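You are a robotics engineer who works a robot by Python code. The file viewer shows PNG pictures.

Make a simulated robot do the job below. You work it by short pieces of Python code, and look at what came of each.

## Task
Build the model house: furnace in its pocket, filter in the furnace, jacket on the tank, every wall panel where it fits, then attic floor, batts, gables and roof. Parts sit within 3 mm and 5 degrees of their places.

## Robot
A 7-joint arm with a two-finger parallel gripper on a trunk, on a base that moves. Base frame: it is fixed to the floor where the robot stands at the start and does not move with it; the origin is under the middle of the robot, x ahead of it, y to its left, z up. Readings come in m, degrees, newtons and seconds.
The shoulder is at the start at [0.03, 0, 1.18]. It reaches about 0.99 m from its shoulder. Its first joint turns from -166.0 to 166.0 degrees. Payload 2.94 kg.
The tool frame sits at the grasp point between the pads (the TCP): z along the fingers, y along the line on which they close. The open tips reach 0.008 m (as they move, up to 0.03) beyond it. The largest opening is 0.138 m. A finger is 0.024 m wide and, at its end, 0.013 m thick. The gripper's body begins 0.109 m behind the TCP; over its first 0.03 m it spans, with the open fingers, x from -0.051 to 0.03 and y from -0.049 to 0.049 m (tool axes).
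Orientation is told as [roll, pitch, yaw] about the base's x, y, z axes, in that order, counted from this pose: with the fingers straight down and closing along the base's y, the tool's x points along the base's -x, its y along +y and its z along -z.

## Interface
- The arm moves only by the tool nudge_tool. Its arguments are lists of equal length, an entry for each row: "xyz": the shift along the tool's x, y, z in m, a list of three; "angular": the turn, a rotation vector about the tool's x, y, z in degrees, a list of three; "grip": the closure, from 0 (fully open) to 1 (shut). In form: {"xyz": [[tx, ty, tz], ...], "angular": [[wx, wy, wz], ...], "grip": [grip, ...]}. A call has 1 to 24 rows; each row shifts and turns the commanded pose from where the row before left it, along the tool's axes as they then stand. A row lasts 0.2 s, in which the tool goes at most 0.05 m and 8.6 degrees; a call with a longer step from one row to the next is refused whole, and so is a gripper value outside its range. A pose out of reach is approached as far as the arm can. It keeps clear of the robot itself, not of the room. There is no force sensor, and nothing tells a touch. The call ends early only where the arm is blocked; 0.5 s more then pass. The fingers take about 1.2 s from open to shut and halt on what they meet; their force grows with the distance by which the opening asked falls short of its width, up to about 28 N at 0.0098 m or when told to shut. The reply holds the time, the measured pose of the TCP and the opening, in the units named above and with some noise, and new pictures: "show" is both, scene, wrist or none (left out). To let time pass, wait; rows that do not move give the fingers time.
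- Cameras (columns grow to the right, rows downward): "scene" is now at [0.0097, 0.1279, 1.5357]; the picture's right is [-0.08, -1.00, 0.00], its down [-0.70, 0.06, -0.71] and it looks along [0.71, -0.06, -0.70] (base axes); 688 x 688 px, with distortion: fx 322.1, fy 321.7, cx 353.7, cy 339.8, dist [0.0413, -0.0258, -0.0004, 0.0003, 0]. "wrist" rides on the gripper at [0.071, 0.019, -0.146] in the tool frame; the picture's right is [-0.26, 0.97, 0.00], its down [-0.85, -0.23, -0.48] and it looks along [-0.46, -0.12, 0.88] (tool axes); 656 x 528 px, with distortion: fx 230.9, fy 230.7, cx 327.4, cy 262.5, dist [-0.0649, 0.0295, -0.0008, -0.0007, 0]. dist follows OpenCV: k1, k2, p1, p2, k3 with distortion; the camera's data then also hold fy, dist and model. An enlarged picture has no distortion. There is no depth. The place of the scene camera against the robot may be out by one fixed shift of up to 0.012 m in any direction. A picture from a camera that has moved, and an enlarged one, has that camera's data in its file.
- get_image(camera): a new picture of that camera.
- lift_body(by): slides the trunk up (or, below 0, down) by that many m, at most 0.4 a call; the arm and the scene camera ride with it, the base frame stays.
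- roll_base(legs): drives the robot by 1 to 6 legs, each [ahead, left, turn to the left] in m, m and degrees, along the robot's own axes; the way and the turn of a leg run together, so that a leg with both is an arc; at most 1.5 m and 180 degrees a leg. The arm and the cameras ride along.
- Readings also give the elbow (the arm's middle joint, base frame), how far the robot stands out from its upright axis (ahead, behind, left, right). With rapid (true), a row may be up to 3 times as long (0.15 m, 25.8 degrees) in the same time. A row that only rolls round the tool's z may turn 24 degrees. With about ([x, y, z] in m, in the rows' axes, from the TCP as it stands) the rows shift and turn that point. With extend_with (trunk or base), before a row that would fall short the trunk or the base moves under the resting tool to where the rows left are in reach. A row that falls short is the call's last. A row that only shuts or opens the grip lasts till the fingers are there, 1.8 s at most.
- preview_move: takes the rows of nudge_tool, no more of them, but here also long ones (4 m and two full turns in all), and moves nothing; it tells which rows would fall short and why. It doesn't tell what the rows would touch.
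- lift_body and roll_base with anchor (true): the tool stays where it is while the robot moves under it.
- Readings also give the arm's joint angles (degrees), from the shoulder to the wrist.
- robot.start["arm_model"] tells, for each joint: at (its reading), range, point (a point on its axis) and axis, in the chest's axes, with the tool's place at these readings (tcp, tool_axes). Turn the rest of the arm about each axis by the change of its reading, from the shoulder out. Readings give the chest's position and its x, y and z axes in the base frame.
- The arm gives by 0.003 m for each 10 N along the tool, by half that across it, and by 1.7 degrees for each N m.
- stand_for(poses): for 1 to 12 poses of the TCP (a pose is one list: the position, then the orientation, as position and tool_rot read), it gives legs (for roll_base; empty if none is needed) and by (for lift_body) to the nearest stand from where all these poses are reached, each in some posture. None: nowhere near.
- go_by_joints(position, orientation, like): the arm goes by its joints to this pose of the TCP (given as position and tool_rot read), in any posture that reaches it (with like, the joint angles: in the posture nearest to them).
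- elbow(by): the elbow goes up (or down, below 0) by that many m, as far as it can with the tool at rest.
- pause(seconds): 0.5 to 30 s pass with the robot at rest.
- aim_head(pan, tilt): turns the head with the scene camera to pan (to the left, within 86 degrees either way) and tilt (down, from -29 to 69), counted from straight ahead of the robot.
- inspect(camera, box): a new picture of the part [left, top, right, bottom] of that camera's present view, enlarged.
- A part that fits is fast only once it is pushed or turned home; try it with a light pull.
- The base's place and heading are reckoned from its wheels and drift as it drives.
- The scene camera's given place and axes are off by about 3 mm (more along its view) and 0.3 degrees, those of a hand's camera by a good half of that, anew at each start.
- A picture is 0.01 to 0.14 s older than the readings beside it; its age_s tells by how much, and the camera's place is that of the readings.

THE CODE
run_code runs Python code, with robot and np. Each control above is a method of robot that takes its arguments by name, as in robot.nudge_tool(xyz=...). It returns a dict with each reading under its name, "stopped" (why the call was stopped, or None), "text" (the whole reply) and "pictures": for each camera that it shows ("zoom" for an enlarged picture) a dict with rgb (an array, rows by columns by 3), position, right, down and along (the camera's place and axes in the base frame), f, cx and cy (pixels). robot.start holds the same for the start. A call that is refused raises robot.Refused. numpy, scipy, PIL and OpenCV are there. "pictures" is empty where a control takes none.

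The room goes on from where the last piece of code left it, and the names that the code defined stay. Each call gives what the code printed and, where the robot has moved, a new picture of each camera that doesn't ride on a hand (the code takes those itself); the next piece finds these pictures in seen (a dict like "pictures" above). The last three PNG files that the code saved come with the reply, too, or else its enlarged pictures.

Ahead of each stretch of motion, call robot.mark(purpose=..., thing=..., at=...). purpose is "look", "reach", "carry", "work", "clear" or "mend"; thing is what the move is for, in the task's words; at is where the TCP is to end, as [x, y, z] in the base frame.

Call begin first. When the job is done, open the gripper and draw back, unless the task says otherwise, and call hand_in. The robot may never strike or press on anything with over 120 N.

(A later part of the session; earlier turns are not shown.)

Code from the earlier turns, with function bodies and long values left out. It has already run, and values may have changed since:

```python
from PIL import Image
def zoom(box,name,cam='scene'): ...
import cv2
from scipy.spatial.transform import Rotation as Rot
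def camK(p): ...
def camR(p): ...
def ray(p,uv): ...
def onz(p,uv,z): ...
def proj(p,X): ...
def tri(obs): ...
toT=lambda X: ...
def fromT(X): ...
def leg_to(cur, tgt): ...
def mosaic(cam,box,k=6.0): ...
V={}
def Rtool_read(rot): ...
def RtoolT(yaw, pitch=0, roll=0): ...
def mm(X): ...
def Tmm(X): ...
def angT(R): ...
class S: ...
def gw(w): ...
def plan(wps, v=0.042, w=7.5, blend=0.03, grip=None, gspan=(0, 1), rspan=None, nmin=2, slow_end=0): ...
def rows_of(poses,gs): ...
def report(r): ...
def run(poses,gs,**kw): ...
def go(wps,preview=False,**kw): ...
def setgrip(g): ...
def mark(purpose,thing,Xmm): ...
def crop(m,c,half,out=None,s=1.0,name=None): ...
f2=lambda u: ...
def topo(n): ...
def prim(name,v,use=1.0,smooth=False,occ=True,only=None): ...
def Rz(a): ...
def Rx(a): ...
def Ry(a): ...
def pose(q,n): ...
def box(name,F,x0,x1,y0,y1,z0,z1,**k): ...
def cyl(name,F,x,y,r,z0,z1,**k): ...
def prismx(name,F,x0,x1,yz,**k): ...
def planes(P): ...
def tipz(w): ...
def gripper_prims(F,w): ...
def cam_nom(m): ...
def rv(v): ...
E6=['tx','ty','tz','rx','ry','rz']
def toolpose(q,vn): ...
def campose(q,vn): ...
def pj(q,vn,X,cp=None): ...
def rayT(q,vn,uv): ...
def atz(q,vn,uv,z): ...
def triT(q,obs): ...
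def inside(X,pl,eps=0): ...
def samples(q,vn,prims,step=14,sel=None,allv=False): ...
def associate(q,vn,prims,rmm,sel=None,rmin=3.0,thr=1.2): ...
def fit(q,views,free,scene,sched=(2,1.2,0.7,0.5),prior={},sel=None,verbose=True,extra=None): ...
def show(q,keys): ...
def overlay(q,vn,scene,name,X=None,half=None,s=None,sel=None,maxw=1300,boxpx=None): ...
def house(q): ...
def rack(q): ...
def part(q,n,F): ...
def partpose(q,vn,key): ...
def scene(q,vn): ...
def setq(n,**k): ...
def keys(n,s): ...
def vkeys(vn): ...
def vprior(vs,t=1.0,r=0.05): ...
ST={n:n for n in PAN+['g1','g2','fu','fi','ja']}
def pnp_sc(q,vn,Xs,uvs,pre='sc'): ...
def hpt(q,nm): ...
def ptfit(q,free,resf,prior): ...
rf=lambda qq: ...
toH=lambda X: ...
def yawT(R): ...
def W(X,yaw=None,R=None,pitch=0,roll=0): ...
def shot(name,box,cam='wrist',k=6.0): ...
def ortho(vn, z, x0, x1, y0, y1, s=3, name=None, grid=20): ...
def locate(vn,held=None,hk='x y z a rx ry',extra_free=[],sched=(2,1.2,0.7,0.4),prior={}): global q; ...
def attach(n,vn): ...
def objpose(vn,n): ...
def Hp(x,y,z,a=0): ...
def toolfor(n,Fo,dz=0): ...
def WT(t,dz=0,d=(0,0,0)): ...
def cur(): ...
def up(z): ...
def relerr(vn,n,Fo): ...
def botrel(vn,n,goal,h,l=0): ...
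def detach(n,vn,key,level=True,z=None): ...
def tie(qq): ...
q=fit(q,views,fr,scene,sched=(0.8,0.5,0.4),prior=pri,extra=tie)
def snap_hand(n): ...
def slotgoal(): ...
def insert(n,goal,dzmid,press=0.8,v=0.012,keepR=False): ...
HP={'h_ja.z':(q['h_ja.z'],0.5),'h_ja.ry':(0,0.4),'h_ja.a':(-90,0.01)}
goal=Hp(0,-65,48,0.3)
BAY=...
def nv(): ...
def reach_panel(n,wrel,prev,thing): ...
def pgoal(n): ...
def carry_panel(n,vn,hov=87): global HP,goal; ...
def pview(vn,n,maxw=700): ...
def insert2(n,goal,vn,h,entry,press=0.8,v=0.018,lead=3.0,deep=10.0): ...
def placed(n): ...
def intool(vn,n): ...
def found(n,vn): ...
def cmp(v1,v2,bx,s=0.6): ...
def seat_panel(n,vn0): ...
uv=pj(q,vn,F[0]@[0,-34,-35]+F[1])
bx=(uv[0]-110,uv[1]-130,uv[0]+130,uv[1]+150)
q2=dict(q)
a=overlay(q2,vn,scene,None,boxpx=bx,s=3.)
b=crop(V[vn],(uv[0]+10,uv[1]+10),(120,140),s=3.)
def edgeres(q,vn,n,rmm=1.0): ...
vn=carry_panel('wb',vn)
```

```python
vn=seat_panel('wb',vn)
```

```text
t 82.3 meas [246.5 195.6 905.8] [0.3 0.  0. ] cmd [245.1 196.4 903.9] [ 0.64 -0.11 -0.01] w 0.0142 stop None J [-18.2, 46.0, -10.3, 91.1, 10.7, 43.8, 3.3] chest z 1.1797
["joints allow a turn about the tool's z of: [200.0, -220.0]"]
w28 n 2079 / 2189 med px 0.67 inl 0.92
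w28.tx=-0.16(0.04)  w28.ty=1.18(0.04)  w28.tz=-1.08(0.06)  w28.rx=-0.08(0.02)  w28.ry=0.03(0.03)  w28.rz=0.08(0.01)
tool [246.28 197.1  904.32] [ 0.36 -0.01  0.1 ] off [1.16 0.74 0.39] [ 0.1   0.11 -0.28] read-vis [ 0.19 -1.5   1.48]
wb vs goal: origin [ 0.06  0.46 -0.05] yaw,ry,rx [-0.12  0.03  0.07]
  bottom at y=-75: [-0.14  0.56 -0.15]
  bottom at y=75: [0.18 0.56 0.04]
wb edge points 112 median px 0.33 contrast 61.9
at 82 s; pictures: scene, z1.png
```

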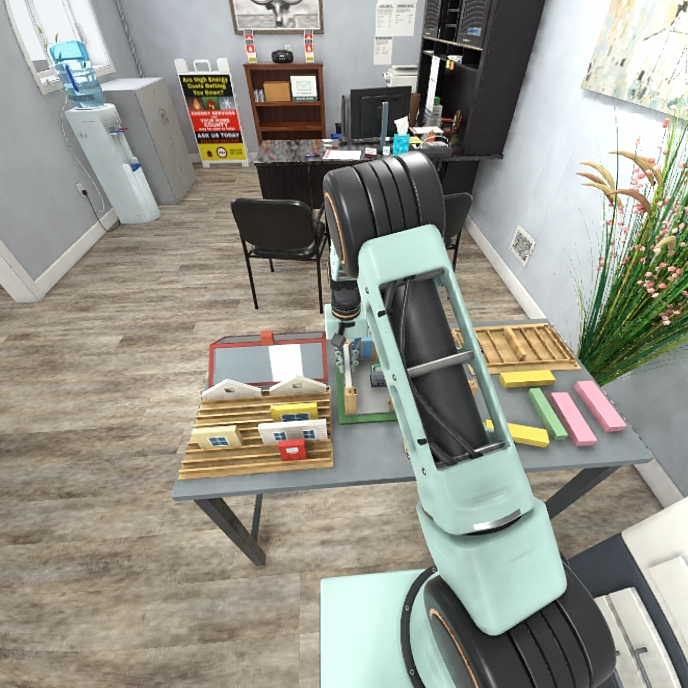

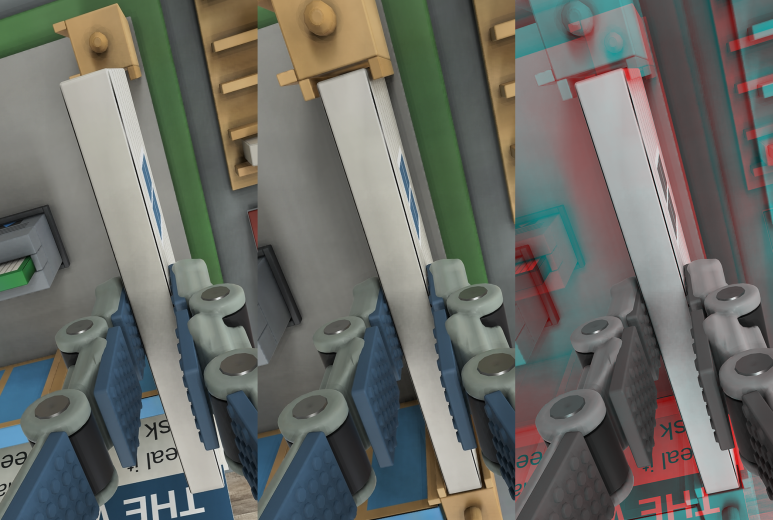

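```python
placed('wb');OFF0=np.array([2.2,0.6,-0.5])
vn=reach_panel('wa',28,'wall panel','wall panel');assert found('wa',vn) and np.abs(intool(vn,'wa')[:2]).max()<2.5
OFF0=np.array([1.5,0.6,-0.5])
vn=carry_panel('wa',vn);pview(vn,'wa',800)
```

```text
t 82.8 meas [246.5 195.6 905.8] [ 0.3 -0.1 -0.1] cmd [245.1 196.4 903.9] [ 0.64 -0.11 -0.01] w 0.0281 stop None J [-18.2, 46.0, -10.3, 91.1, 10.7, 43.8, 3.3] chest z 1.1797
["joints allow a turn about the tool's z of: [200.0, -220.0]"]
18 rows
t 86.8 meas [ 87.9 329.5 893.2] [90.6  0.  -0.1] cmd [ 87.  329.  892.9] [90.55  0.    0.  ] w 0.0281 stop None J [-25.2, 36.7, 8.5, 113.3, -10.3, 30.7, -49.2] chest z 1.181
["joints allow a turn about the tool's z of: [280.0, -170.0]"]
w29 n 1309 / 1363 med px 0.48 inl 0.88
w29.tx=1.95(0.05)  w29.ty=0.12(0.07)  w29.tz=-0.64(0.09)  w29.rx=-0.01(0.04)  w29.ry=-0.02(0.03)  w29.rz=0.09(0.02)  wa.x=89.57(0.06)  wa.y=329.46(0.14)  wa.a=0.34(0.07)
tool [ 88.63 329.15 893.31] [90.59 -0.22 -0.04] off [1.63 0.16 0.43] [-0.22 -0.04  0.04] read-vis [-0.76  0.33 -0.11]
panel in tool [ 0.33 -0.94 -6.93]
wa edge points 176 median px 0.89 contrast 21.4
in hand [ 0.33 -0.94 -6.93] -90.24 0.22 0.04
t 87.6 meas [ 88.  329.6 893. ] [90.6  0.  -0.1] cmd [ 87.  329.  892.9] [90.55  0.    0.  ] w 0.014 stop None J [-25.2, 36.7, 8.5, 113.3, -10.3, 30.6, -49.2] chest z 1.181
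["joints allow a turn about the tool's z of: [280.0, -170.0]"]
19 rows
t 91.9 meas [ 247.1 -103.1  994. ] [ 0.6 -0.1  0.3] cmd [ 247.7 -103.3  992.8] [ 0.54 -0.    0.22] w 0.014 stop None J [11.0, 41.4, -13.8, 83.0, 10.6, 57.1, -27.5] chest z 1.1807
["joints allow a turn about the tool's z of: [230.0, -190.0]"]
w30 n 1094 / 1552 med px 1.11 inl 0.73
w30.tx=2.10(0.16)  w30.ty=2.20(0.12)  w30.tz=-3.49(0.17)  w30.rx=0.19(0.04)  w30.ry=-0.07(0.05)  w30.rz=-0.17(0.03)  h_wa.x=0.18(0.12)  h_wa.y=-0.29(0.09)  h_wa.z=-7.02(0.46)  h_wa.a=-89.93(0.09)  h_wa.rx=0.40(0.32)  h_wa.ry=0.14(0.08)
tool [ 248.81 -101.55  989.74] [0.48 0.16 0.32] off [ 1.12  1.8  -3.06] [ 0.17  0.1  -0.06] read-vis [-1.74 -1.51  4.26]
wa vs goal: origin [-1.03 -0.53 84.36] yaw,ry,rx [0.01 0.31 0.09]
  bottom at y=-75: [-1.44 -0.4  84.24]
  bottom at y=75: [-1.47 -0.4  84.48]
z1 w30 origin 801 240 scale 0.478
at 92 s; pictures: scene, z1.png
```

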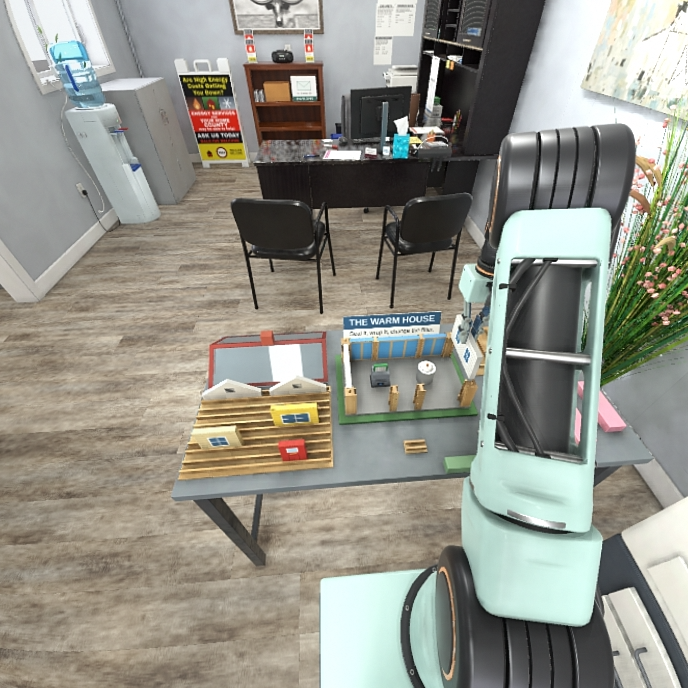

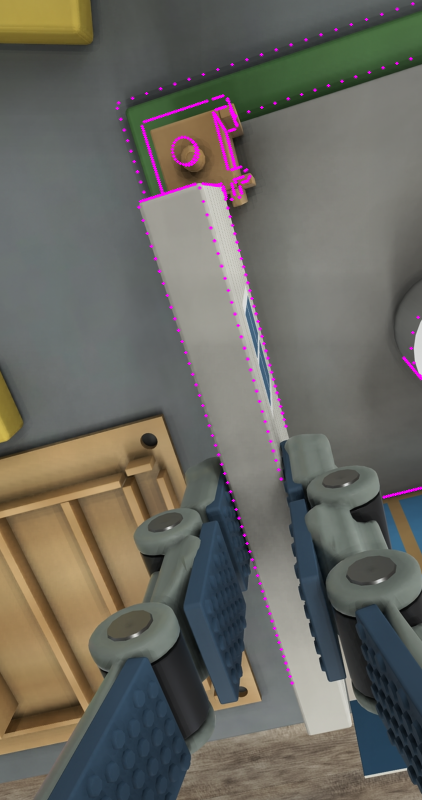

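```python
def gradimg(vn,sig=2.0):
    m=V[vn]
    im=cv2.GaussianBlur(m['rgb'].astype(np.float32),(0,0),sig)
    return cv2.Sobel(im,cv2.CV_32F,1,0,ksize=3)/8,cv2.Sobel(im,cv2.CV_32F,0,1,ksize=3)/8
def coarse(q,vn,sel,rng=(4,4,3),step=0.5,sign=-1,sig=2.0):
    # best shift of the chosen parts against the camera
    pr=scene(q,vn);s=samples(q,vn,pr,step=18,sel=sel);VV=np.concatenate([P['v'] for P in pr]);X=VV[s['a']]*(1-s['t'])+VV[s['b']]*s['t']
    gx,gy=gradimg(vn,sig);cp=campose(q,vn);use=np.array([P['use'] for P in pr])[s['pi']]
    D=np.stack(np.meshgrid(*[np.arange(-r,r+1e-6,step) if r else [0.] for r in rng],indexing='ij'),-1).reshape(-1,3);sc=[]
    for i in range(0,len(D),400):
        uv=pj(q,vn,X[None]+sign*D[i:i+400,None],cp).astype(np.float32)
        a=cv2.remap(gx,uv[...,0],uv[...,1],cv2.INTER_LINEAR);b=cv2.remap(gy,uv[...,0],uv[...,1],cv2.INTER_LINEAR)
        g=np.linalg.norm(a*s['n'][None,:,0:1]+b*s['n'][None,:,1:2],axis=2);sc.append((np.sqrt(np.minimum(g,25))*use).sum(1)/use.sum())
    sc=np.concatenate(sc);j=sc.argmax();far=np.linalg.norm((D-D[j])[:,:2],axis=1)>1.6
    print('coarse',D[j],'score',sc[j].round(2),'next',sc[far].max().round(2) if far.any() else None);return D[j]
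def locate(vn,held=None,hk='x y z a rx ry',extra_free=[],sched=(1,0.7,0.4),prior={},fixed=None,rng=(4,4,3)):
    global q
    for e in E6:q[vn+'.'+e]=0.
    R,p=toolpose(q,vn);d=(V[vn]['cmd'][0]+S.off-p+S.cam0)/2
    for e,x in zip(E6[:3],d):q[vn+'.'+e]=float(x)
    st=V[vn]['state'];loose=[n for n,k in st.items() if isinstance(k,str) and k.startswith('p_') and not any(e.startswith(k+'.') for e in extra_free)]
    fixed=fixed or (lambda n:n.split('.')[0] not in loose and not str(st.get(n.split('.')[0],'')).startswith('h_'))
    d=coarse(q,vn,fixed,rng)
    for e,x in zip(E6[:3],d):q[vn+'.'+e]+=float(x)
    fr=vkeys(vn)+(keys(held,hk) if held else [])+list(extra_free)
    pr=vprior([vn],S.psig,0.1);pr.update(prior)
    if held:
        for k,s_ in dict(x=2,y=2,z=1.5,a=2,rx=1.5,ry=1.5).items(): pr.setdefault(held+'.'+k,(q.get(held+'.'+k,0),s_))
    ef={e.split('.')[0] for e in extra_free}
    q=fit(q,[vn],fr,scene,sched=sched,prior=pr,sel=lambda n:fixed(n) or str(st.get(n.split('.')[0],'')).startswith('h_') or st.get(n.split('.')[0],'') in ef);show(q,fr)
    R,p=toolpose(q,vn);S.off=p-V[vn]['cmd'][0];S.Roff=R@V[vn]['cmd'][1].T
    print('tool',p.round(2),yawT(R).round(2),'off',S.off.round(2),Rot.from_matrix(S.Roff).as_rotvec(degrees=True).round(2),'read-vis',(Tmm(V[vn]['read']['position'])-p).round(2))
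    return R,p
S.cam0=np.array([0.7,0.6,-0.2]);S.psig=2.0
S.off=OFF0.copy();locate(vn,'h_wa',prior=HP);botrel(vn,'wa',goal,q['P.h'],q['wa.l'])
overlay(q,vn,scene,'z1',boxpx=(800,200,2700,2000),maxw=1100)
```

```text
coarse [-1.5  0.5  0.5] score 3.17 next 2.27
w30 n 1269 / 1286 med px 0.42 inl 0.93
w30.tx=-0.02(0.10)  w30.ty=1.30(0.10)  w30.tz=-0.34(0.16)  w30.rx=0.02(0.04)  w30.ry=0.02(0.04)  w30.rz=-0.03(0.02)  h_wa.x=0.18(0.12)  h_wa.y=-0.29(0.09)  h_wa.z=-7.02(0.46)  h_wa.a=-89.93(0.09)  h_wa.rx=0.40(0.32)  h_wa.ry=0.14(0.08)
tool [ 246.69 -102.45  992.89] [ 0.62 -0.01  0.4 ] off [-1.    0.9   0.09] [-0.    0.18  0.08] read-vis [ 0.38 -0.6   1.11]
wa vs goal: origin [-0.12 -2.67 87.51] yaw,ry,rx [0.15 0.14 0.  ]
  bottom at y=-75: [-0.12 -2.66 87.5 ]
  bottom at y=75: [-0.51 -2.66 87.51]
z1 w30 origin 800 200 scale 0.579
at 92 s; pictures: z1.png
```

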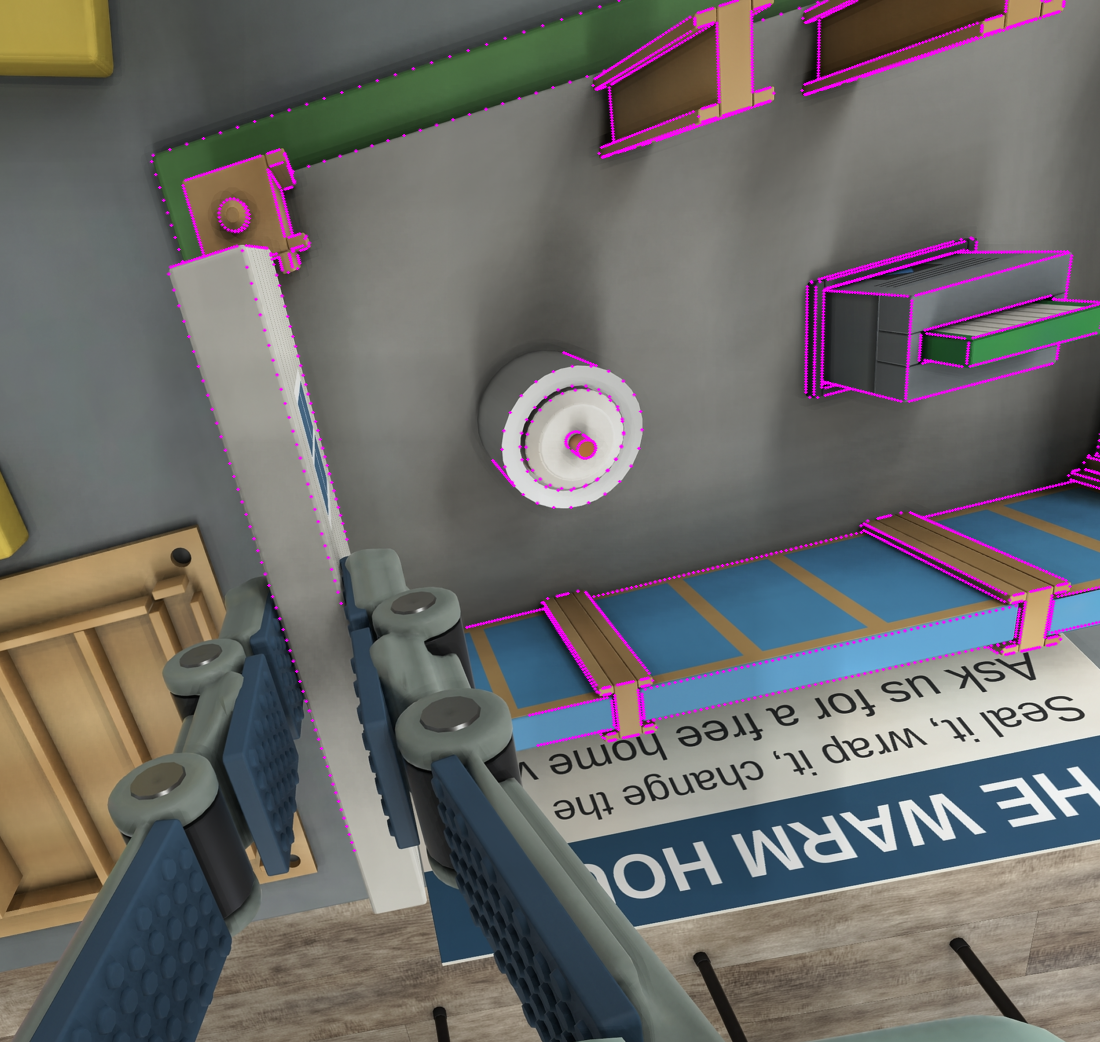

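```python
def centre(n,goal,vn,h,dz):
    F=partpose(q,vn,ST[n]);Rt,pt=toolpose(q,vn)
    a=Rot.from_matrix(goal[0].T@F[0]).as_euler('ZYX',degrees=True)[0]
    Rc=Rz(-a) if abs(a)>0.2 else np.eye(3)
    b=F[0]@[0,0,-h]+F[1];bg=goal[0]@[0,0,-h]+goal[1]
    return go([WT((bg+Rc@(pt-b),Rc@Rt),dz)],v=0.02,nmin=2)
centre('wa',goal,vn,q['P.h'],83)
vn=nv();shot(vn,[110,40,560,385]);locate(vn,'h_wa',prior=HP);botrel(vn,'wa',goal,q['P.h'],q['wa.l']);pview(vn,'wa',600)
```

```text
2 rows
t 92.6 meas [ 249.7 -104.   988.7] [ 0.7  -0.01  0.5 ] cmd [ 250.4 -103.6  988.3] [ 0.54 -0.    0.22] w 0.014 stop None J [11.1, 42.3, -13.7, 82.3, 10.7, 57.1, -27.4] chest z 1.1807
["joints allow a turn about the tool's z of: [230.0, -190.0]"]
coarse [-0.5  0.   0. ] score 3.16 next 2.21
w31 n 1271 / 1291 med px 0.45 inl 0.94
w31.tx=-0.68(0.10)  w31.ty=0.70(0.10)  w31.tz=0.10(0.15)  w31.rx=-0.00(0.04)  w31.ry=0.03(0.04)  w31.rz=-0.01(0.02)  h_wa.x=0.18(0.12)  h_wa.y=-0.30(0.09)  h_wa.z=-7.01(0.46)  h_wa.a=-89.93(0.09)  h_wa.rx=0.40(0.32)  h_wa.ry=0.14(0.08)
tool [ 249.97 -102.84  988.3 ] [0.64 0.04 0.5 ] off [-0.39  0.79  0.01] [0.05 0.28 0.11] read-vis [-0.28 -1.18  0.4 ]
wa vs goal: origin [ 0.3   0.59 82.92] yaw,ry,rx [ 0.17  0.2  -0.1 ]
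  bottom at y=-75: [ 0.26  0.46 83.05]
  bottom at y=75: [-0.2   0.46 82.8 ]
z1 w31 origin 801 240 scale 0.358
at 93 s; pictures: scene, z1.png
```

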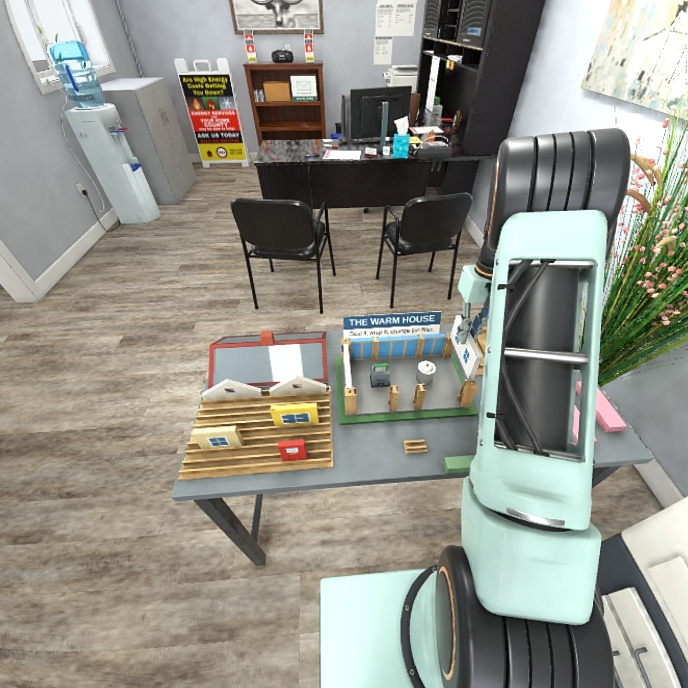

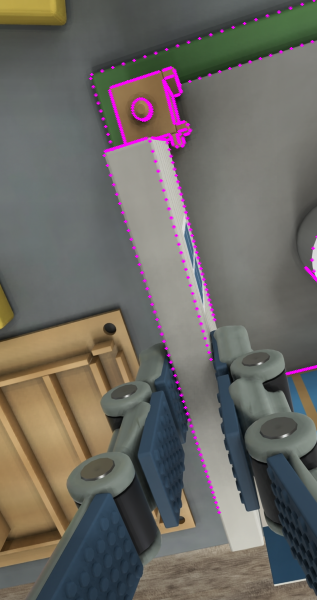

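```python
def seat_panel(n,vn0,lead=3.0):
    insert2(n,goal,vn0,q['P.h'],80,lead=lead)
    vn=nv();shot(vn,[110,40,560,385]);k='h_'+n;locate(vn);botrel(vn,n,goal,q['P.h'],q[n+'.l']);found(n,vn)
    F=objpose(vn,n)[0];l=q[n+'.l']/2+12;uv=pj(q,vn,np.array([[x,y,0] for x in(-18,18) for y in(-l,l)])@F[0].T+F[1]);a=np.maximum(uv.min(0),0).astype(int);b=uv.max(0).astype(int)
    cmp(vn0,vn,(a[0],a[1],b[0],b[1]),min(0.6,520/(b[1]-a[1])))
    return vn
S.off[0]+=0.2
vn=seat_panel('wa',vn,lead=1.0)
```

```text
t 94.9 meas [ 251.4 -103.4  904.3] [0.2 0.  0. ] cmd [ 249.5 -103.3  904.6] [ 0.36 -0.19  0.12] w 0.014 stop None J [12.2, 49.4, -11.9, 84.4, 12.2, 47.5, -28.1] chest z 1.1807
["joints allow a turn about the tool's z of: [230.0, -190.0]"]
coarse [-0.5  0.5 -0.5] score 3.15 next 2.04
w32 n 1023 / 1033 med px 0.53 inl 0.96
w32.tx=-0.38(0.04)  w32.ty=1.44(0.04)  w32.tz=-1.13(0.12)  w32.rx=-0.01(0.04)  w32.ry=0.08(0.04)  w32.rz=0.03(0.01)
tool [ 249.45 -102.5   905.04] [0.19 0.05 0.09] off [-0.09  0.82  0.47] [ 0.24 -0.03 -0.18] read-vis [ 2.   -0.93 -0.74]
wa vs goal: origin [-0.05  0.13 -0.34] yaw,ry,rx [-0.28  0.19  0.31]
  bottom at y=-75: [-0.68  0.56 -0.75]
  bottom at y=75: [0.06 0.56 0.06]
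wa edge points 87 median px 0.5 contrast 24.4
at 95 s; pictures: scene, z1.png
```

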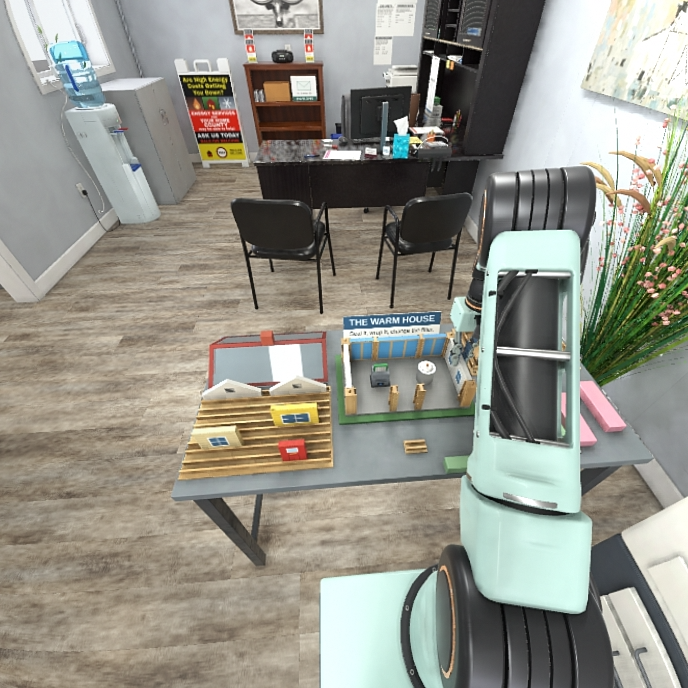

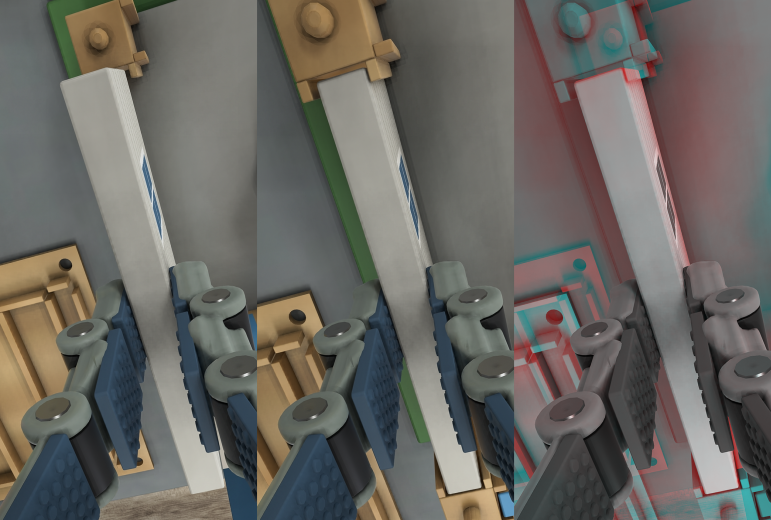

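```python
placed('wa');OFF0=np.array([2.0,0.6,-0.2])
vn=reach_panel('ye',28,'wall panel','wall panel');assert found('ye',vn) and np.abs(intool(vn,'ye')[:2]).max()<2.5
OFF0=np.array([1.4,0.3,-0.3])
vn=carry_panel('ye',vn);pview(vn,'ye',800)
```

```text
t 95.4 meas [ 251.5 -103.5  904.2] [0.2 0.  0. ] cmd [ 249.5 -103.3  904.6] [ 0.36 -0.19  0.12] w 0.028 stop None J [12.2, 49.4, -11.9, 84.3, 12.2, 47.5, -28.1] chest z 1.1808
["joints allow a turn about the tool's z of: [230.0, -190.0]"]
18 rows
t 99.3 meas [135.  329.7 892.8] [90.6  0.  -0.1] cmd [133.4 329.4 892.6] [90.55  0.    0.  ] w 0.028 stop None J [-22.0, 40.8, 9.3, 104.9, -10.7, 35.1, -52.3] chest z 1.1809
["joints allow a turn about the tool's z of: [280.0, -160.0]"]
coarse [-0.5  0.   0. ] score 3.34 next 2.64
w33 n 1379 / 1421 med px 0.49 inl 0.9
w33.tx=0.01(0.07)  w33.ty=0.49(0.07)  w33.tz=0.78(0.06)  w33.rx=-0.02(0.05)  w33.ry=0.18(0.05)  w33.rz=0.01(0.02)  ye.x=135.53(0.08)  ye.y=330.08(0.12)  ye.a=0.54(0.09)
tool [135.39 330.   891.91] [90.56 -0.12  0.  ] off [ 1.94  0.6  -0.67] [-0.12  0.    0.01] read-vis [-0.37 -0.31  0.89]
panel in tool [ 0.1  -0.15 -5.53]
ye edge points 189 median px 0.61 contrast 30.0
in hand [ 0.1  -0.15 -5.53] -90.02 0.12 -0.0
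t 100.1 meas [135.  329.6 893. ] [90.6  0.  -0.2] cmd [133.4 329.4 892.6] [90.55  0.    0.  ] w 0.0139 stop None J [-22.0, 40.7, 9.3, 104.9, -10.7, 35.0, -52.3] chest z 1.1809
["joints allow a turn about the tool's z of: [280.0, -160.0]"]
16 rows
t 103.8 meas [160.8 -40.2 991.3] [90.6 -0.2 -0.1] cmd [159.9 -38.1 991.2] [90.54 -0.12 -0.  ] w 0.0139 stop None J [18.1, 27.0, 2.4, 107.8, -1.9, 45.0, -104.8] chest z 1.1806
["joints allow a turn about the tool's z of: [330.0, -110.0]"]
coarse [-0.5 -0.5  0. ] score 3.76 next 2.95
w34 n 688 / 695 med px 0.46 inl 0.94
w34.tx=0.68(0.15)  w34.ty=0.49(0.14)  w34.tz=-0.14(0.22)  w34.rx=0.03(0.05)  w34.ry=0.02(0.07)  w34.rz=-0.01(0.03)  h_ye.x=0.18(0.14)  h_ye.y=-0.07(0.09)  h_ye.z=-5.59(0.46)  h_ye.a=-90.02(0.09)  h_ye.rx=0.04(0.16)  h_ye.ry=0.35(0.09)
tool [160.65 -38.55 990.83] [90.57 -0.35 -0.09] off [ 0.77 -0.5  -0.37] [-0.23 -0.09  0.03] read-vis [ 0.17 -1.66  0.47]
ye vs goal: origin [-0.65 -0.73 86.88] yaw,ry,rx [ 0.01  0.26 -0.31]
  bottom at y=-54: [-1.01 -1.16 87.17]
  bottom at y=54: [-1.03 -1.16 86.59]
z1 w34 origin 896 519 scale 0.614
at 104 s; pictures: scene, z1.png
```

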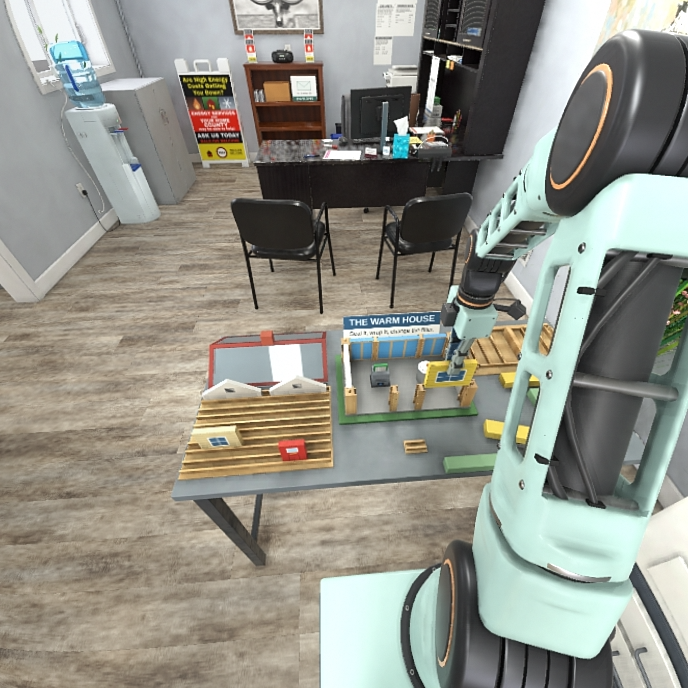

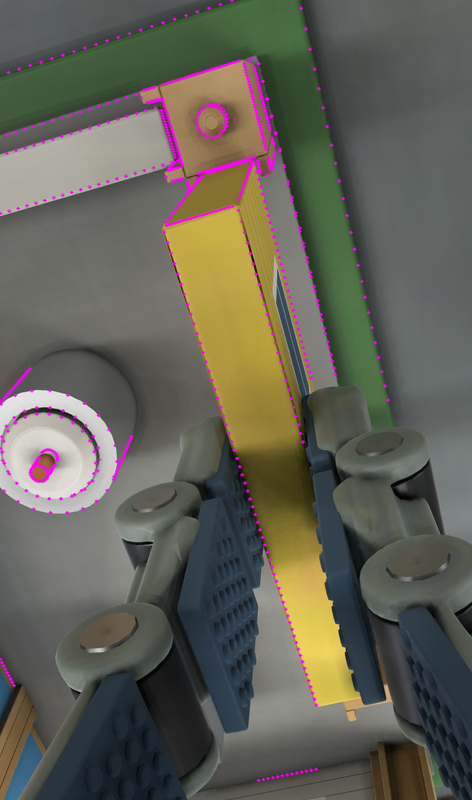

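```python
S.off[0]+=0.2
vn=seat_panel('ye',vn)
```

```text
t 106.0 meas [160.4 -37.8 904.3] [90.7   0.21 -0.5 ] cmd [160.3 -37.3 903.5] [90.53  0.19 -0.26] w 0.0139 stop None J [18.4, 36.7, 2.8, 109.6, -2.6, 33.3, -104.2] chest z 1.1807
["joints allow a turn about the tool's z of: [330.0, -120.0]"]
coarse [0.  0.  1.5] score 3.72 next 2.59
w35 n 711 / 715 med px 0.6 inl 0.96
w35.tx=0.69(0.06)  w35.ty=-0.07(0.06)  w35.tz=0.63(0.17)  w35.rx=0.01(0.06)  w35.ry=-0.13(0.05)  w35.rz=0.01(0.02)
tool [161.51 -37.18 904.15] [90.54  0.01 -0.47] off [1.21 0.17 0.63] [-0.18 -0.21  0.01] read-vis [-1.11 -0.67  0.15]
ye vs goal: origin [0.26 0.67 0.2 ] yaw,ry,rx [-0.02 -0.13  0.05]
  bottom at y=-54: [0.41 0.74 0.15]
  bottom at y=54: [0.45 0.74 0.24]
ye edge points 112 median px 0.4 contrast 27.3
at 106 s; pictures: scene, z1.png
```

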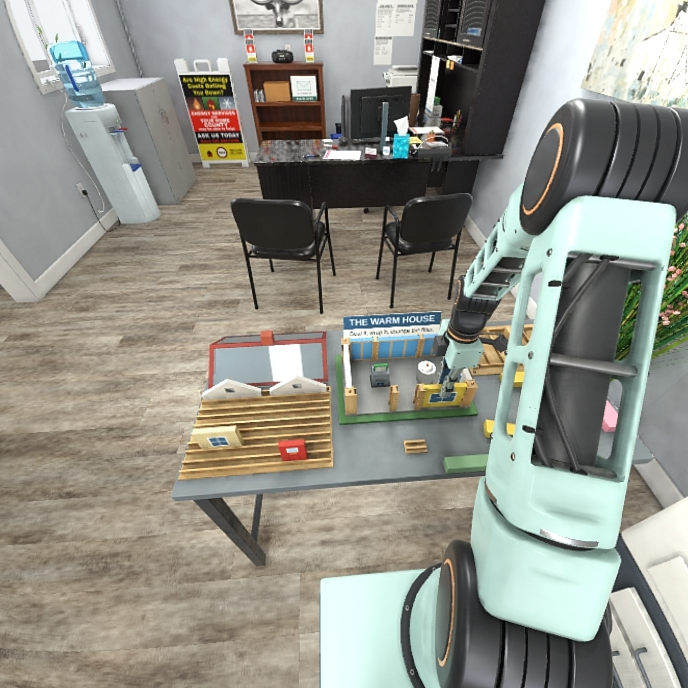

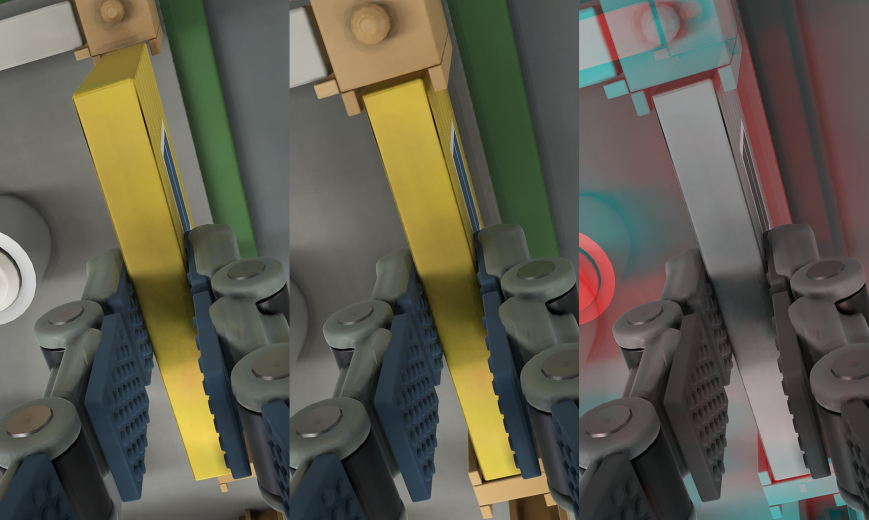

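```python
placed('ye');OFF0=np.array([2.0,0.6,-0.3])
vn=reach_panel('red',28,'wall panel','wall panel');assert found('red',vn) and np.abs(intool(vn,'red')[:2]).max()<2.5
OFF0=np.array([1.1,0.0,-0.3])
vn=carry_panel('red',vn);pview(vn,'red',700)
```

```text
t 106.5 meas [161.4 -37.2 904. ] [90.7 -0.   0.1] cmd [160.3 -37.3 903.5] [90.53  0.19 -0.26] w 0.0278 stop None J [18.2, 37.1, 2.7, 109.1, -2.7, 33.9, -104.0] chest z 1.1806
["joints allow a turn about the tool's z of: [330.0, -120.0]"]
15 rows
t 109.9 meas [ 41.7 328.9 892.8] [90.7 -0.   0.1] cmd [ 41.6 328.7 892.7] [90.55  0.    0.  ] w 0.0278 stop None J [-29.6, 33.0, 6.8, 121.0, -8.2, 26.4, -47.5] chest z 1.1793
["joints allow a turn about the tool's z of: [280.0, -170.0]"]
coarse [-0.5  0.   0.5] score 3.34 next 2.7
w36 n 1293 / 1341 med px 0.46 inl 0.9
w36.tx=0.75(0.07)  w36.ty=0.37(0.14)  w36.tz=0.25(0.19)  w36.rx=0.06(0.05)  w36.ry=-0.02(0.06)  w36.rz=-0.04(0.03)  red.x=43.50(0.09)  red.y=329.21(0.19)  red.a=0.23(0.19)
tool [ 42.66 329.53 892.67] [90.55 -0.01 -0.02] off [ 1.09  0.85 -0.01] [-0.01 -0.02 -0.  ] read-vis [-0.99 -0.65  0.13]
panel in tool [-0.32 -0.83 -6.3 ]
red edge points 131 median px 1.0 contrast 24.3
in hand [-0.32 -0.83 -6.3 ] -90.31 0.01 0.02
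t 111.1 meas [ 41.9 328.7 892.6] [90.7 -0.   0.1] cmd [ 41.6 328.7 892.7] [90.55  0.    0.  ] w 0.0142 stop None J [-29.6, 33.0, 6.8, 121.0, -8.2, 26.3, -47.5] chest z 1.1793
["joints allow a turn about the tool's z of: [280.0, -170.0]"]
14 rows
t 114.2 meas [158.8  54.6 991.1] [90.7 -0.   0.1] cmd [159.3  54.2 992. ] [90.54 -0.01 -0.  ] w 0.0142 stop None J [4.4, 24.8, -0.5, 111.2, 0.4, 44.1, -95.3] chest z 1.1796
["joints allow a turn about the tool's z of: [320.0, -130.0]"]
coarse [0. 0. 0.] score 3.13 next 2.27
w37 n 1187 / 1218 med px 0.5 inl 0.95
w37.tx=1.43(0.11)  w37.ty=-0.39(0.11)  w37.tz=-0.66(0.12)  w37.rx=-0.00(0.04)  w37.ry=0.02(0.04)  w37.rz=0.08(0.01)  h_red.x=-0.12(0.20)  h_red.y=-0.02(0.10)  h_red.z=-6.18(0.42)  h_red.a=-89.93(0.18)  h_red.rx=-0.07(0.20)  h_red.ry=-0.00(0.11)
tool [159.7   54.45 992.21] [90.58  0.07  0.09] off [0.39 0.3  0.25] [0.08 0.09 0.04] read-vis [-0.88  0.12 -1.11]
red vs goal: origin [-0.8   0.52 87.67] yaw,ry,rx [ 0.12  0.08 -0.  ]
  bottom at y=-27: [-0.86  0.52 87.67]
  bottom at y=27: [-0.97  0.52 87.67]
z1 w37 origin 999 748 scale 0.748
at 114 s; pictures: scene, z1.png
```

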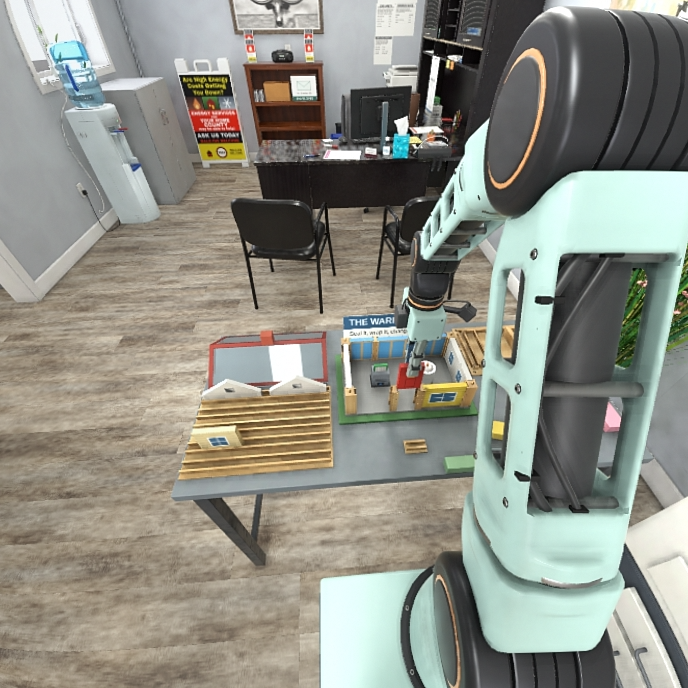

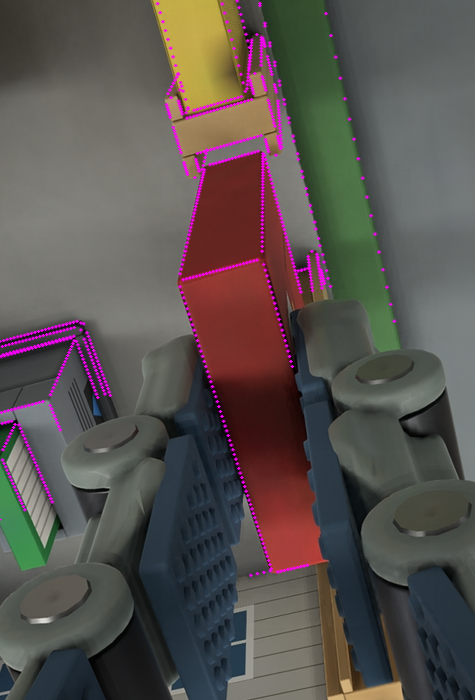

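```python
S.off[0]+=0.3
vn=seat_panel('red',vn)
```

```text
t 116.5 meas [160.7  53.6 903.6] [90.7 -0.   0.1] cmd [159.8  53.6 903.5] [90.42 -0.   -0.08] w 0.0142 stop None J [5.1, 35.2, 0.2, 112.5, 0.1, 32.3, -95.2] chest z 1.1797
["joints allow a turn about the tool's z of: [320.0, -130.0]"]
coarse [0.5 0.  0. ] score 3.09 next 2.18
w38 n 794 / 828 med px 0.58 inl 0.96
w38.tx=1.31(0.05)  w38.ty=0.42(0.07)  w38.tz=-0.61(0.13)  w38.rx=-0.00(0.04)  w38.ry=0.06(0.04)  w38.rz=0.00(0.02)
tool [160.94  53.69 904.42] [90.54  0.08  0.  ] off [1.14 0.05 0.92] [0.08 0.08 0.11] read-vis [-0.22 -0.08 -0.82]
red vs goal: origin [ 0.44 -0.25 -0.13] yaw,ry,rx [ 0.07 -0.    0.01]
  bottom at y=-27: [ 0.48 -0.24 -0.13]
  bottom at y=27: [ 0.41 -0.24 -0.12]
red edge points 51 median px 0.45 contrast 25.5
at 116 s; pictures: scene, z1.png
```

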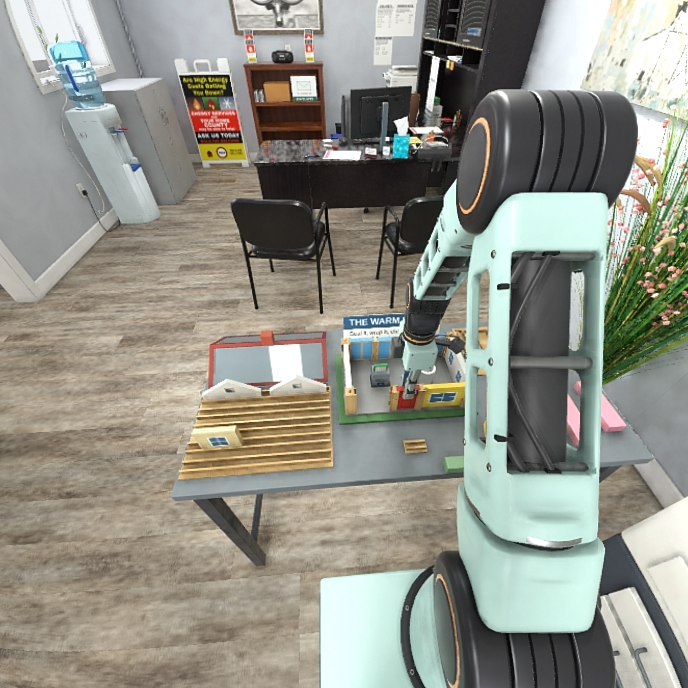

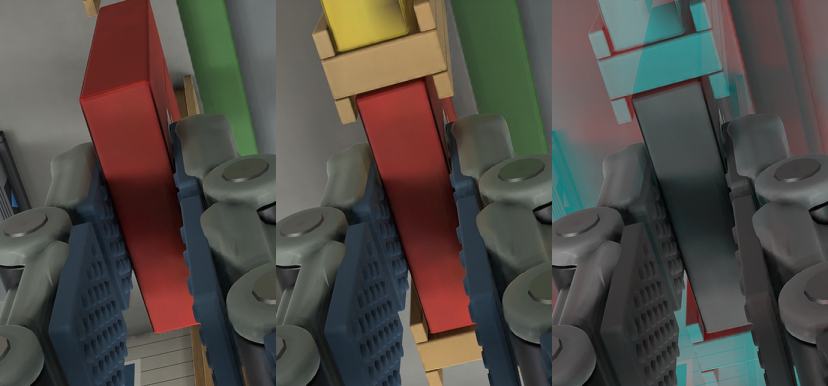

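```python
placed('red');OFF0=np.array([2.0,0.4,-0.4])
vn=reach_panel('be',28,'wall panel','wall panel');assert found('be',vn) and np.abs(intool(vn,'be')[:2]).max()<2.5
m=shot('s3',[435,305,660,480],'scene');Image.fromarray(m['rgb']).save('z2.png')
m=shot('w39b',[0,0,330,400])
for e in E6:q['w39b.'+e]=q[vn+'.'+e]
Image.fromarray(cv2.resize(m['rgb'],None,fx=0.4,fy=0.4,interpolation=cv2.INTER_AREA)).save('z3.png')
OFF0=np.array([0.9,0.1,-0.2])
vn=carry_panel('be',vn);pview(vn,'be',700)
```

```text
t 117.0 meas [160.1  53.9 904. ] [90.1  0.1  0.1] cmd [159.8  53.6 903.5] [90.42 -0.   -0.08] w 0.0282 stop None J [5.0, 35.3, 0.1, 112.6, 0.2, 32.1, -94.8] chest z 1.1796
["joints allow a turn about the tool's z of: [320.0, -130.0]"]
17 rows
t 120.8 meas [ 88.4 501.1 892.2] [90.5 -0.1 -0. ] cmd [ 85.8 501.3 892.8] [90.55  0.    0.  ] w 0.0282 stop None J [-45.0, 48.3, 3.2, 87.8, -3.6, 44.1, -40.4] chest z 1.1792
["joints allow a turn about the tool's z of: [250.0, -170.0]"]
coarse [0.5 0.5 0. ] score 3.37 next 3.16
w39 n 1163 / 1244 med px 0.49 inl 0.93
w39.tx=0.61(0.09)  w39.ty=1.29(0.17)  w39.tz=-0.63(0.11)  w39.rx=-0.01(0.06)  w39.ry=-0.10(0.05)  w39.rz=0.07(0.03)  be.x=87.55(0.09)  be.y=501.43(0.19)  be.a=0.60(0.10)
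tool [ 88.46 501.61 892.35] [90.5  -0.27 -0.09] off [ 2.62  0.32 -0.43] [-0.27 -0.09 -0.05] read-vis [-0.04 -0.49 -0.15]
panel in tool [-0.14  0.91 -5.97]
be edge points 172 median px 0.68 contrast 30.8
in hand [-0.14  0.91 -5.97] -89.9 0.27 0.09
t 121.6 meas [ 87.6 499.9 894.3] [90.5 -0.1 -0. ] cmd [ 85.8 501.3 892.8] [90.55  0.    0.  ] w 0.014 stop None J [-44.9, 48.2, 3.3, 87.8, -3.5, 44.1, -40.4] chest z 1.1791
["joints allow a turn about the tool's z of: [250.0, -170.0]"]
16 rows
t 125.1 meas [158.5 137.2 991.8] [90.7 -0.3  0.1] cmd [158.7 137.9 991.5] [90.54 -0.27 -0.  ] w 0.014 stop None J [-7.3, 25.1, -1.5, 110.7, 0.4, 44.3, -84.5] chest z 1.1798
["joints allow a turn about the tool's z of: [310.0, -140.0]"]
coarse [ 0.  -1.   0.5] score 3.19 next 2.25
w40 n 1338 / 1399 med px 0.48 inl 0.93
w40.tx=0.21(0.11)  w40.ty=-0.57(0.11)  w40.tz=0.04(0.11)  w40.rx=-0.08(0.04)  w40.ry=0.05(0.04)  w40.rz=0.00(0.01)  h_be.x=-0.15(0.15)  h_be.y=-0.14(0.09)  h_be.z=-6.15(0.43)  h_be.a=-89.95(0.11)  h_be.rx=0.31(0.17)  h_be.ry=-0.04(0.11)
tool [160.24 137.46 992.  ] [90.55 -0.41  0.17] off [ 1.52 -0.44  0.46] [-0.13  0.17  0.01] read-vis [-1.77 -0.23 -0.2 ]
be vs goal: origin [ 0.63 -0.56 87.48] yaw,ry,rx [ 0.06  0.14 -0.09]
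  bottom at y=-46: [ 0.49 -0.7  87.55]
  bottom at y=46: [ 0.39 -0.7  87.4 ]
z1 w40 origin 927 608 scale 0.597
at 125 s; pictures: scene, z2.png, z3.png, z1.png
```

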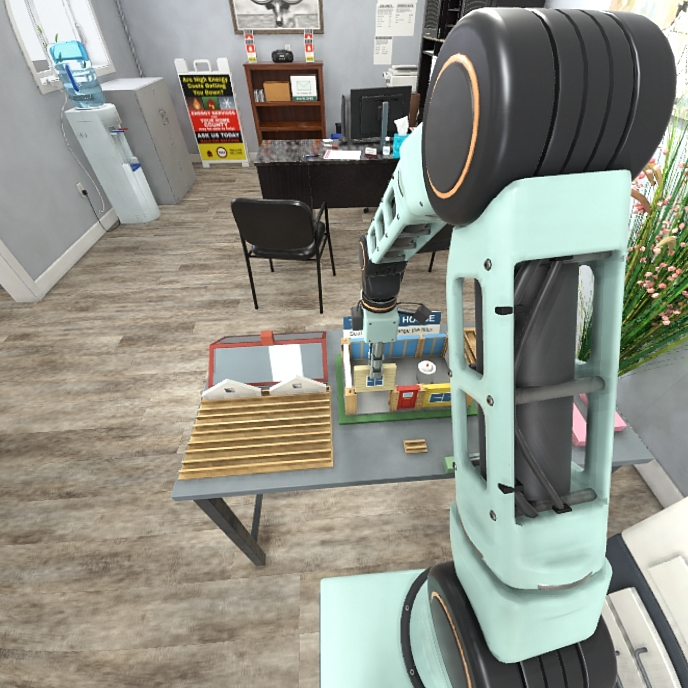

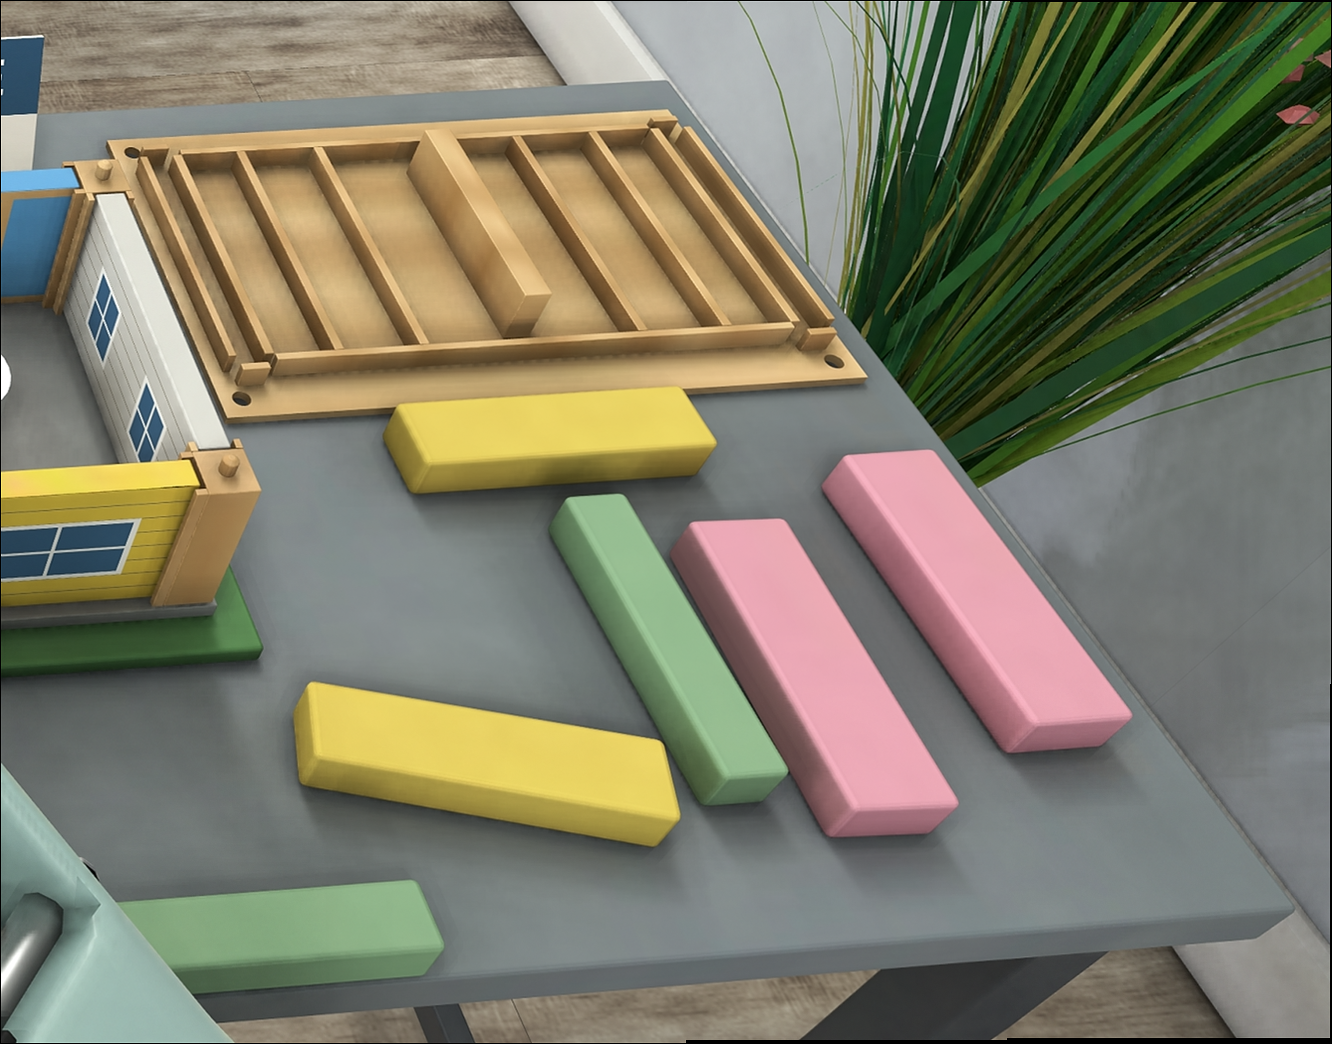

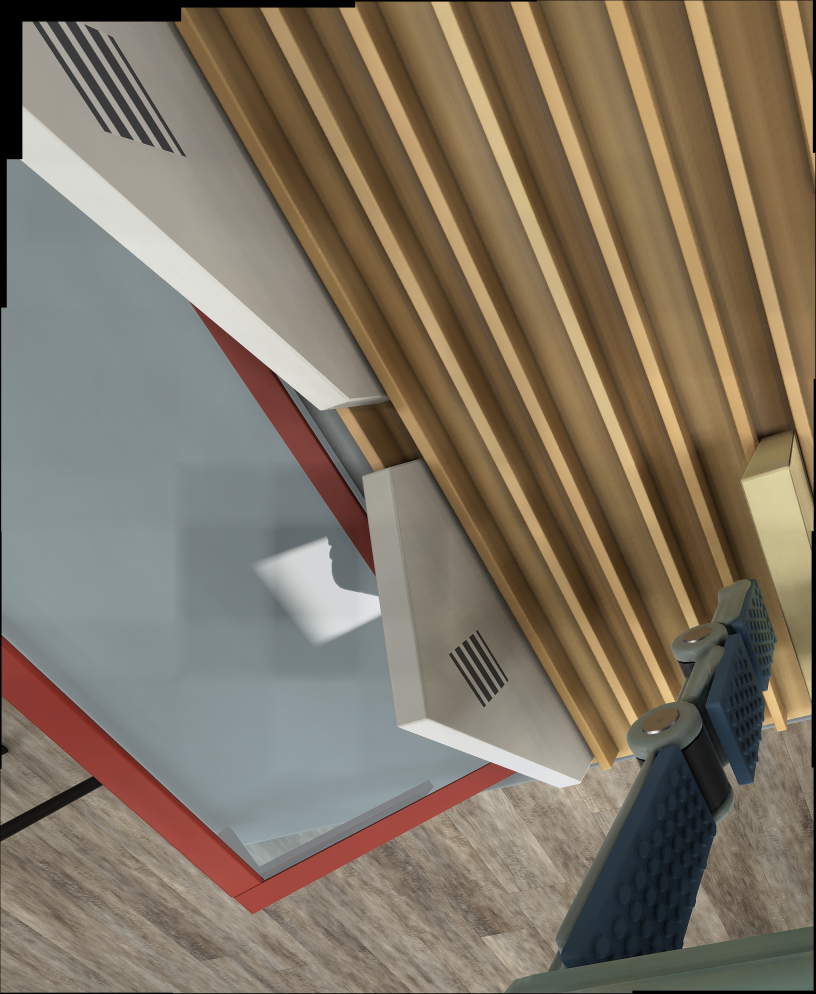

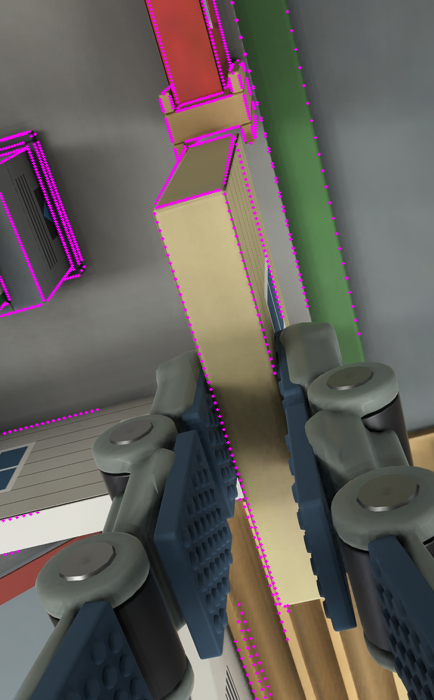

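```python
vn=seat_panel('be',vn)
ortho('w2',813,235,480,-490,-140,s=3.6,name='z2',grid=10);ortho('s3',813,235,480,-490,-140,s=3.6,name='z3',grid=10);
```

```text
t 127.4 meas [159.  136.8 905.2] [90.5 -0.2  0.1] cmd [158.1 138.4 903.3] [90.48 -0.18 -0.14] w 0.014 stop None J [-7.5, 35.2, -1.9, 112.3, 1.8, 32.6, -85.7] chest z 1.1802
["joints allow a turn about the tool's z of: [310.0, -140.0]"]
coarse [ 0.  -0.5  1. ] score 2.81 next 1.96
w41 n 1285 / 1360 med px 0.66 inl 0.94
w41.tx=0.11(0.04)  w41.ty=-0.24(0.05)  w41.tz=0.02(0.08)  w41.rx=0.03(0.04)  w41.ry=0.08(0.03)  w41.rz=0.05(0.01)
tool [159.92 137.93 905.63] [90.6  -0.26  0.19] off [ 1.85 -0.51  2.37] [-0.08  0.33  0.13] read-vis [-0.88 -1.11 -0.43]
be vs goal: origin [ 0.32 -0.07  1.11] yaw,ry,rx [0.11 0.16 0.06]
  bottom at y=-46: [0.18 0.01 1.07]
  bottom at y=46: [0.01 0.01 1.16]
be edge points 94 median px 1.01 contrast 32.5
at 127 s; pictures: scene, z1.png, z2.png, z3.png
```

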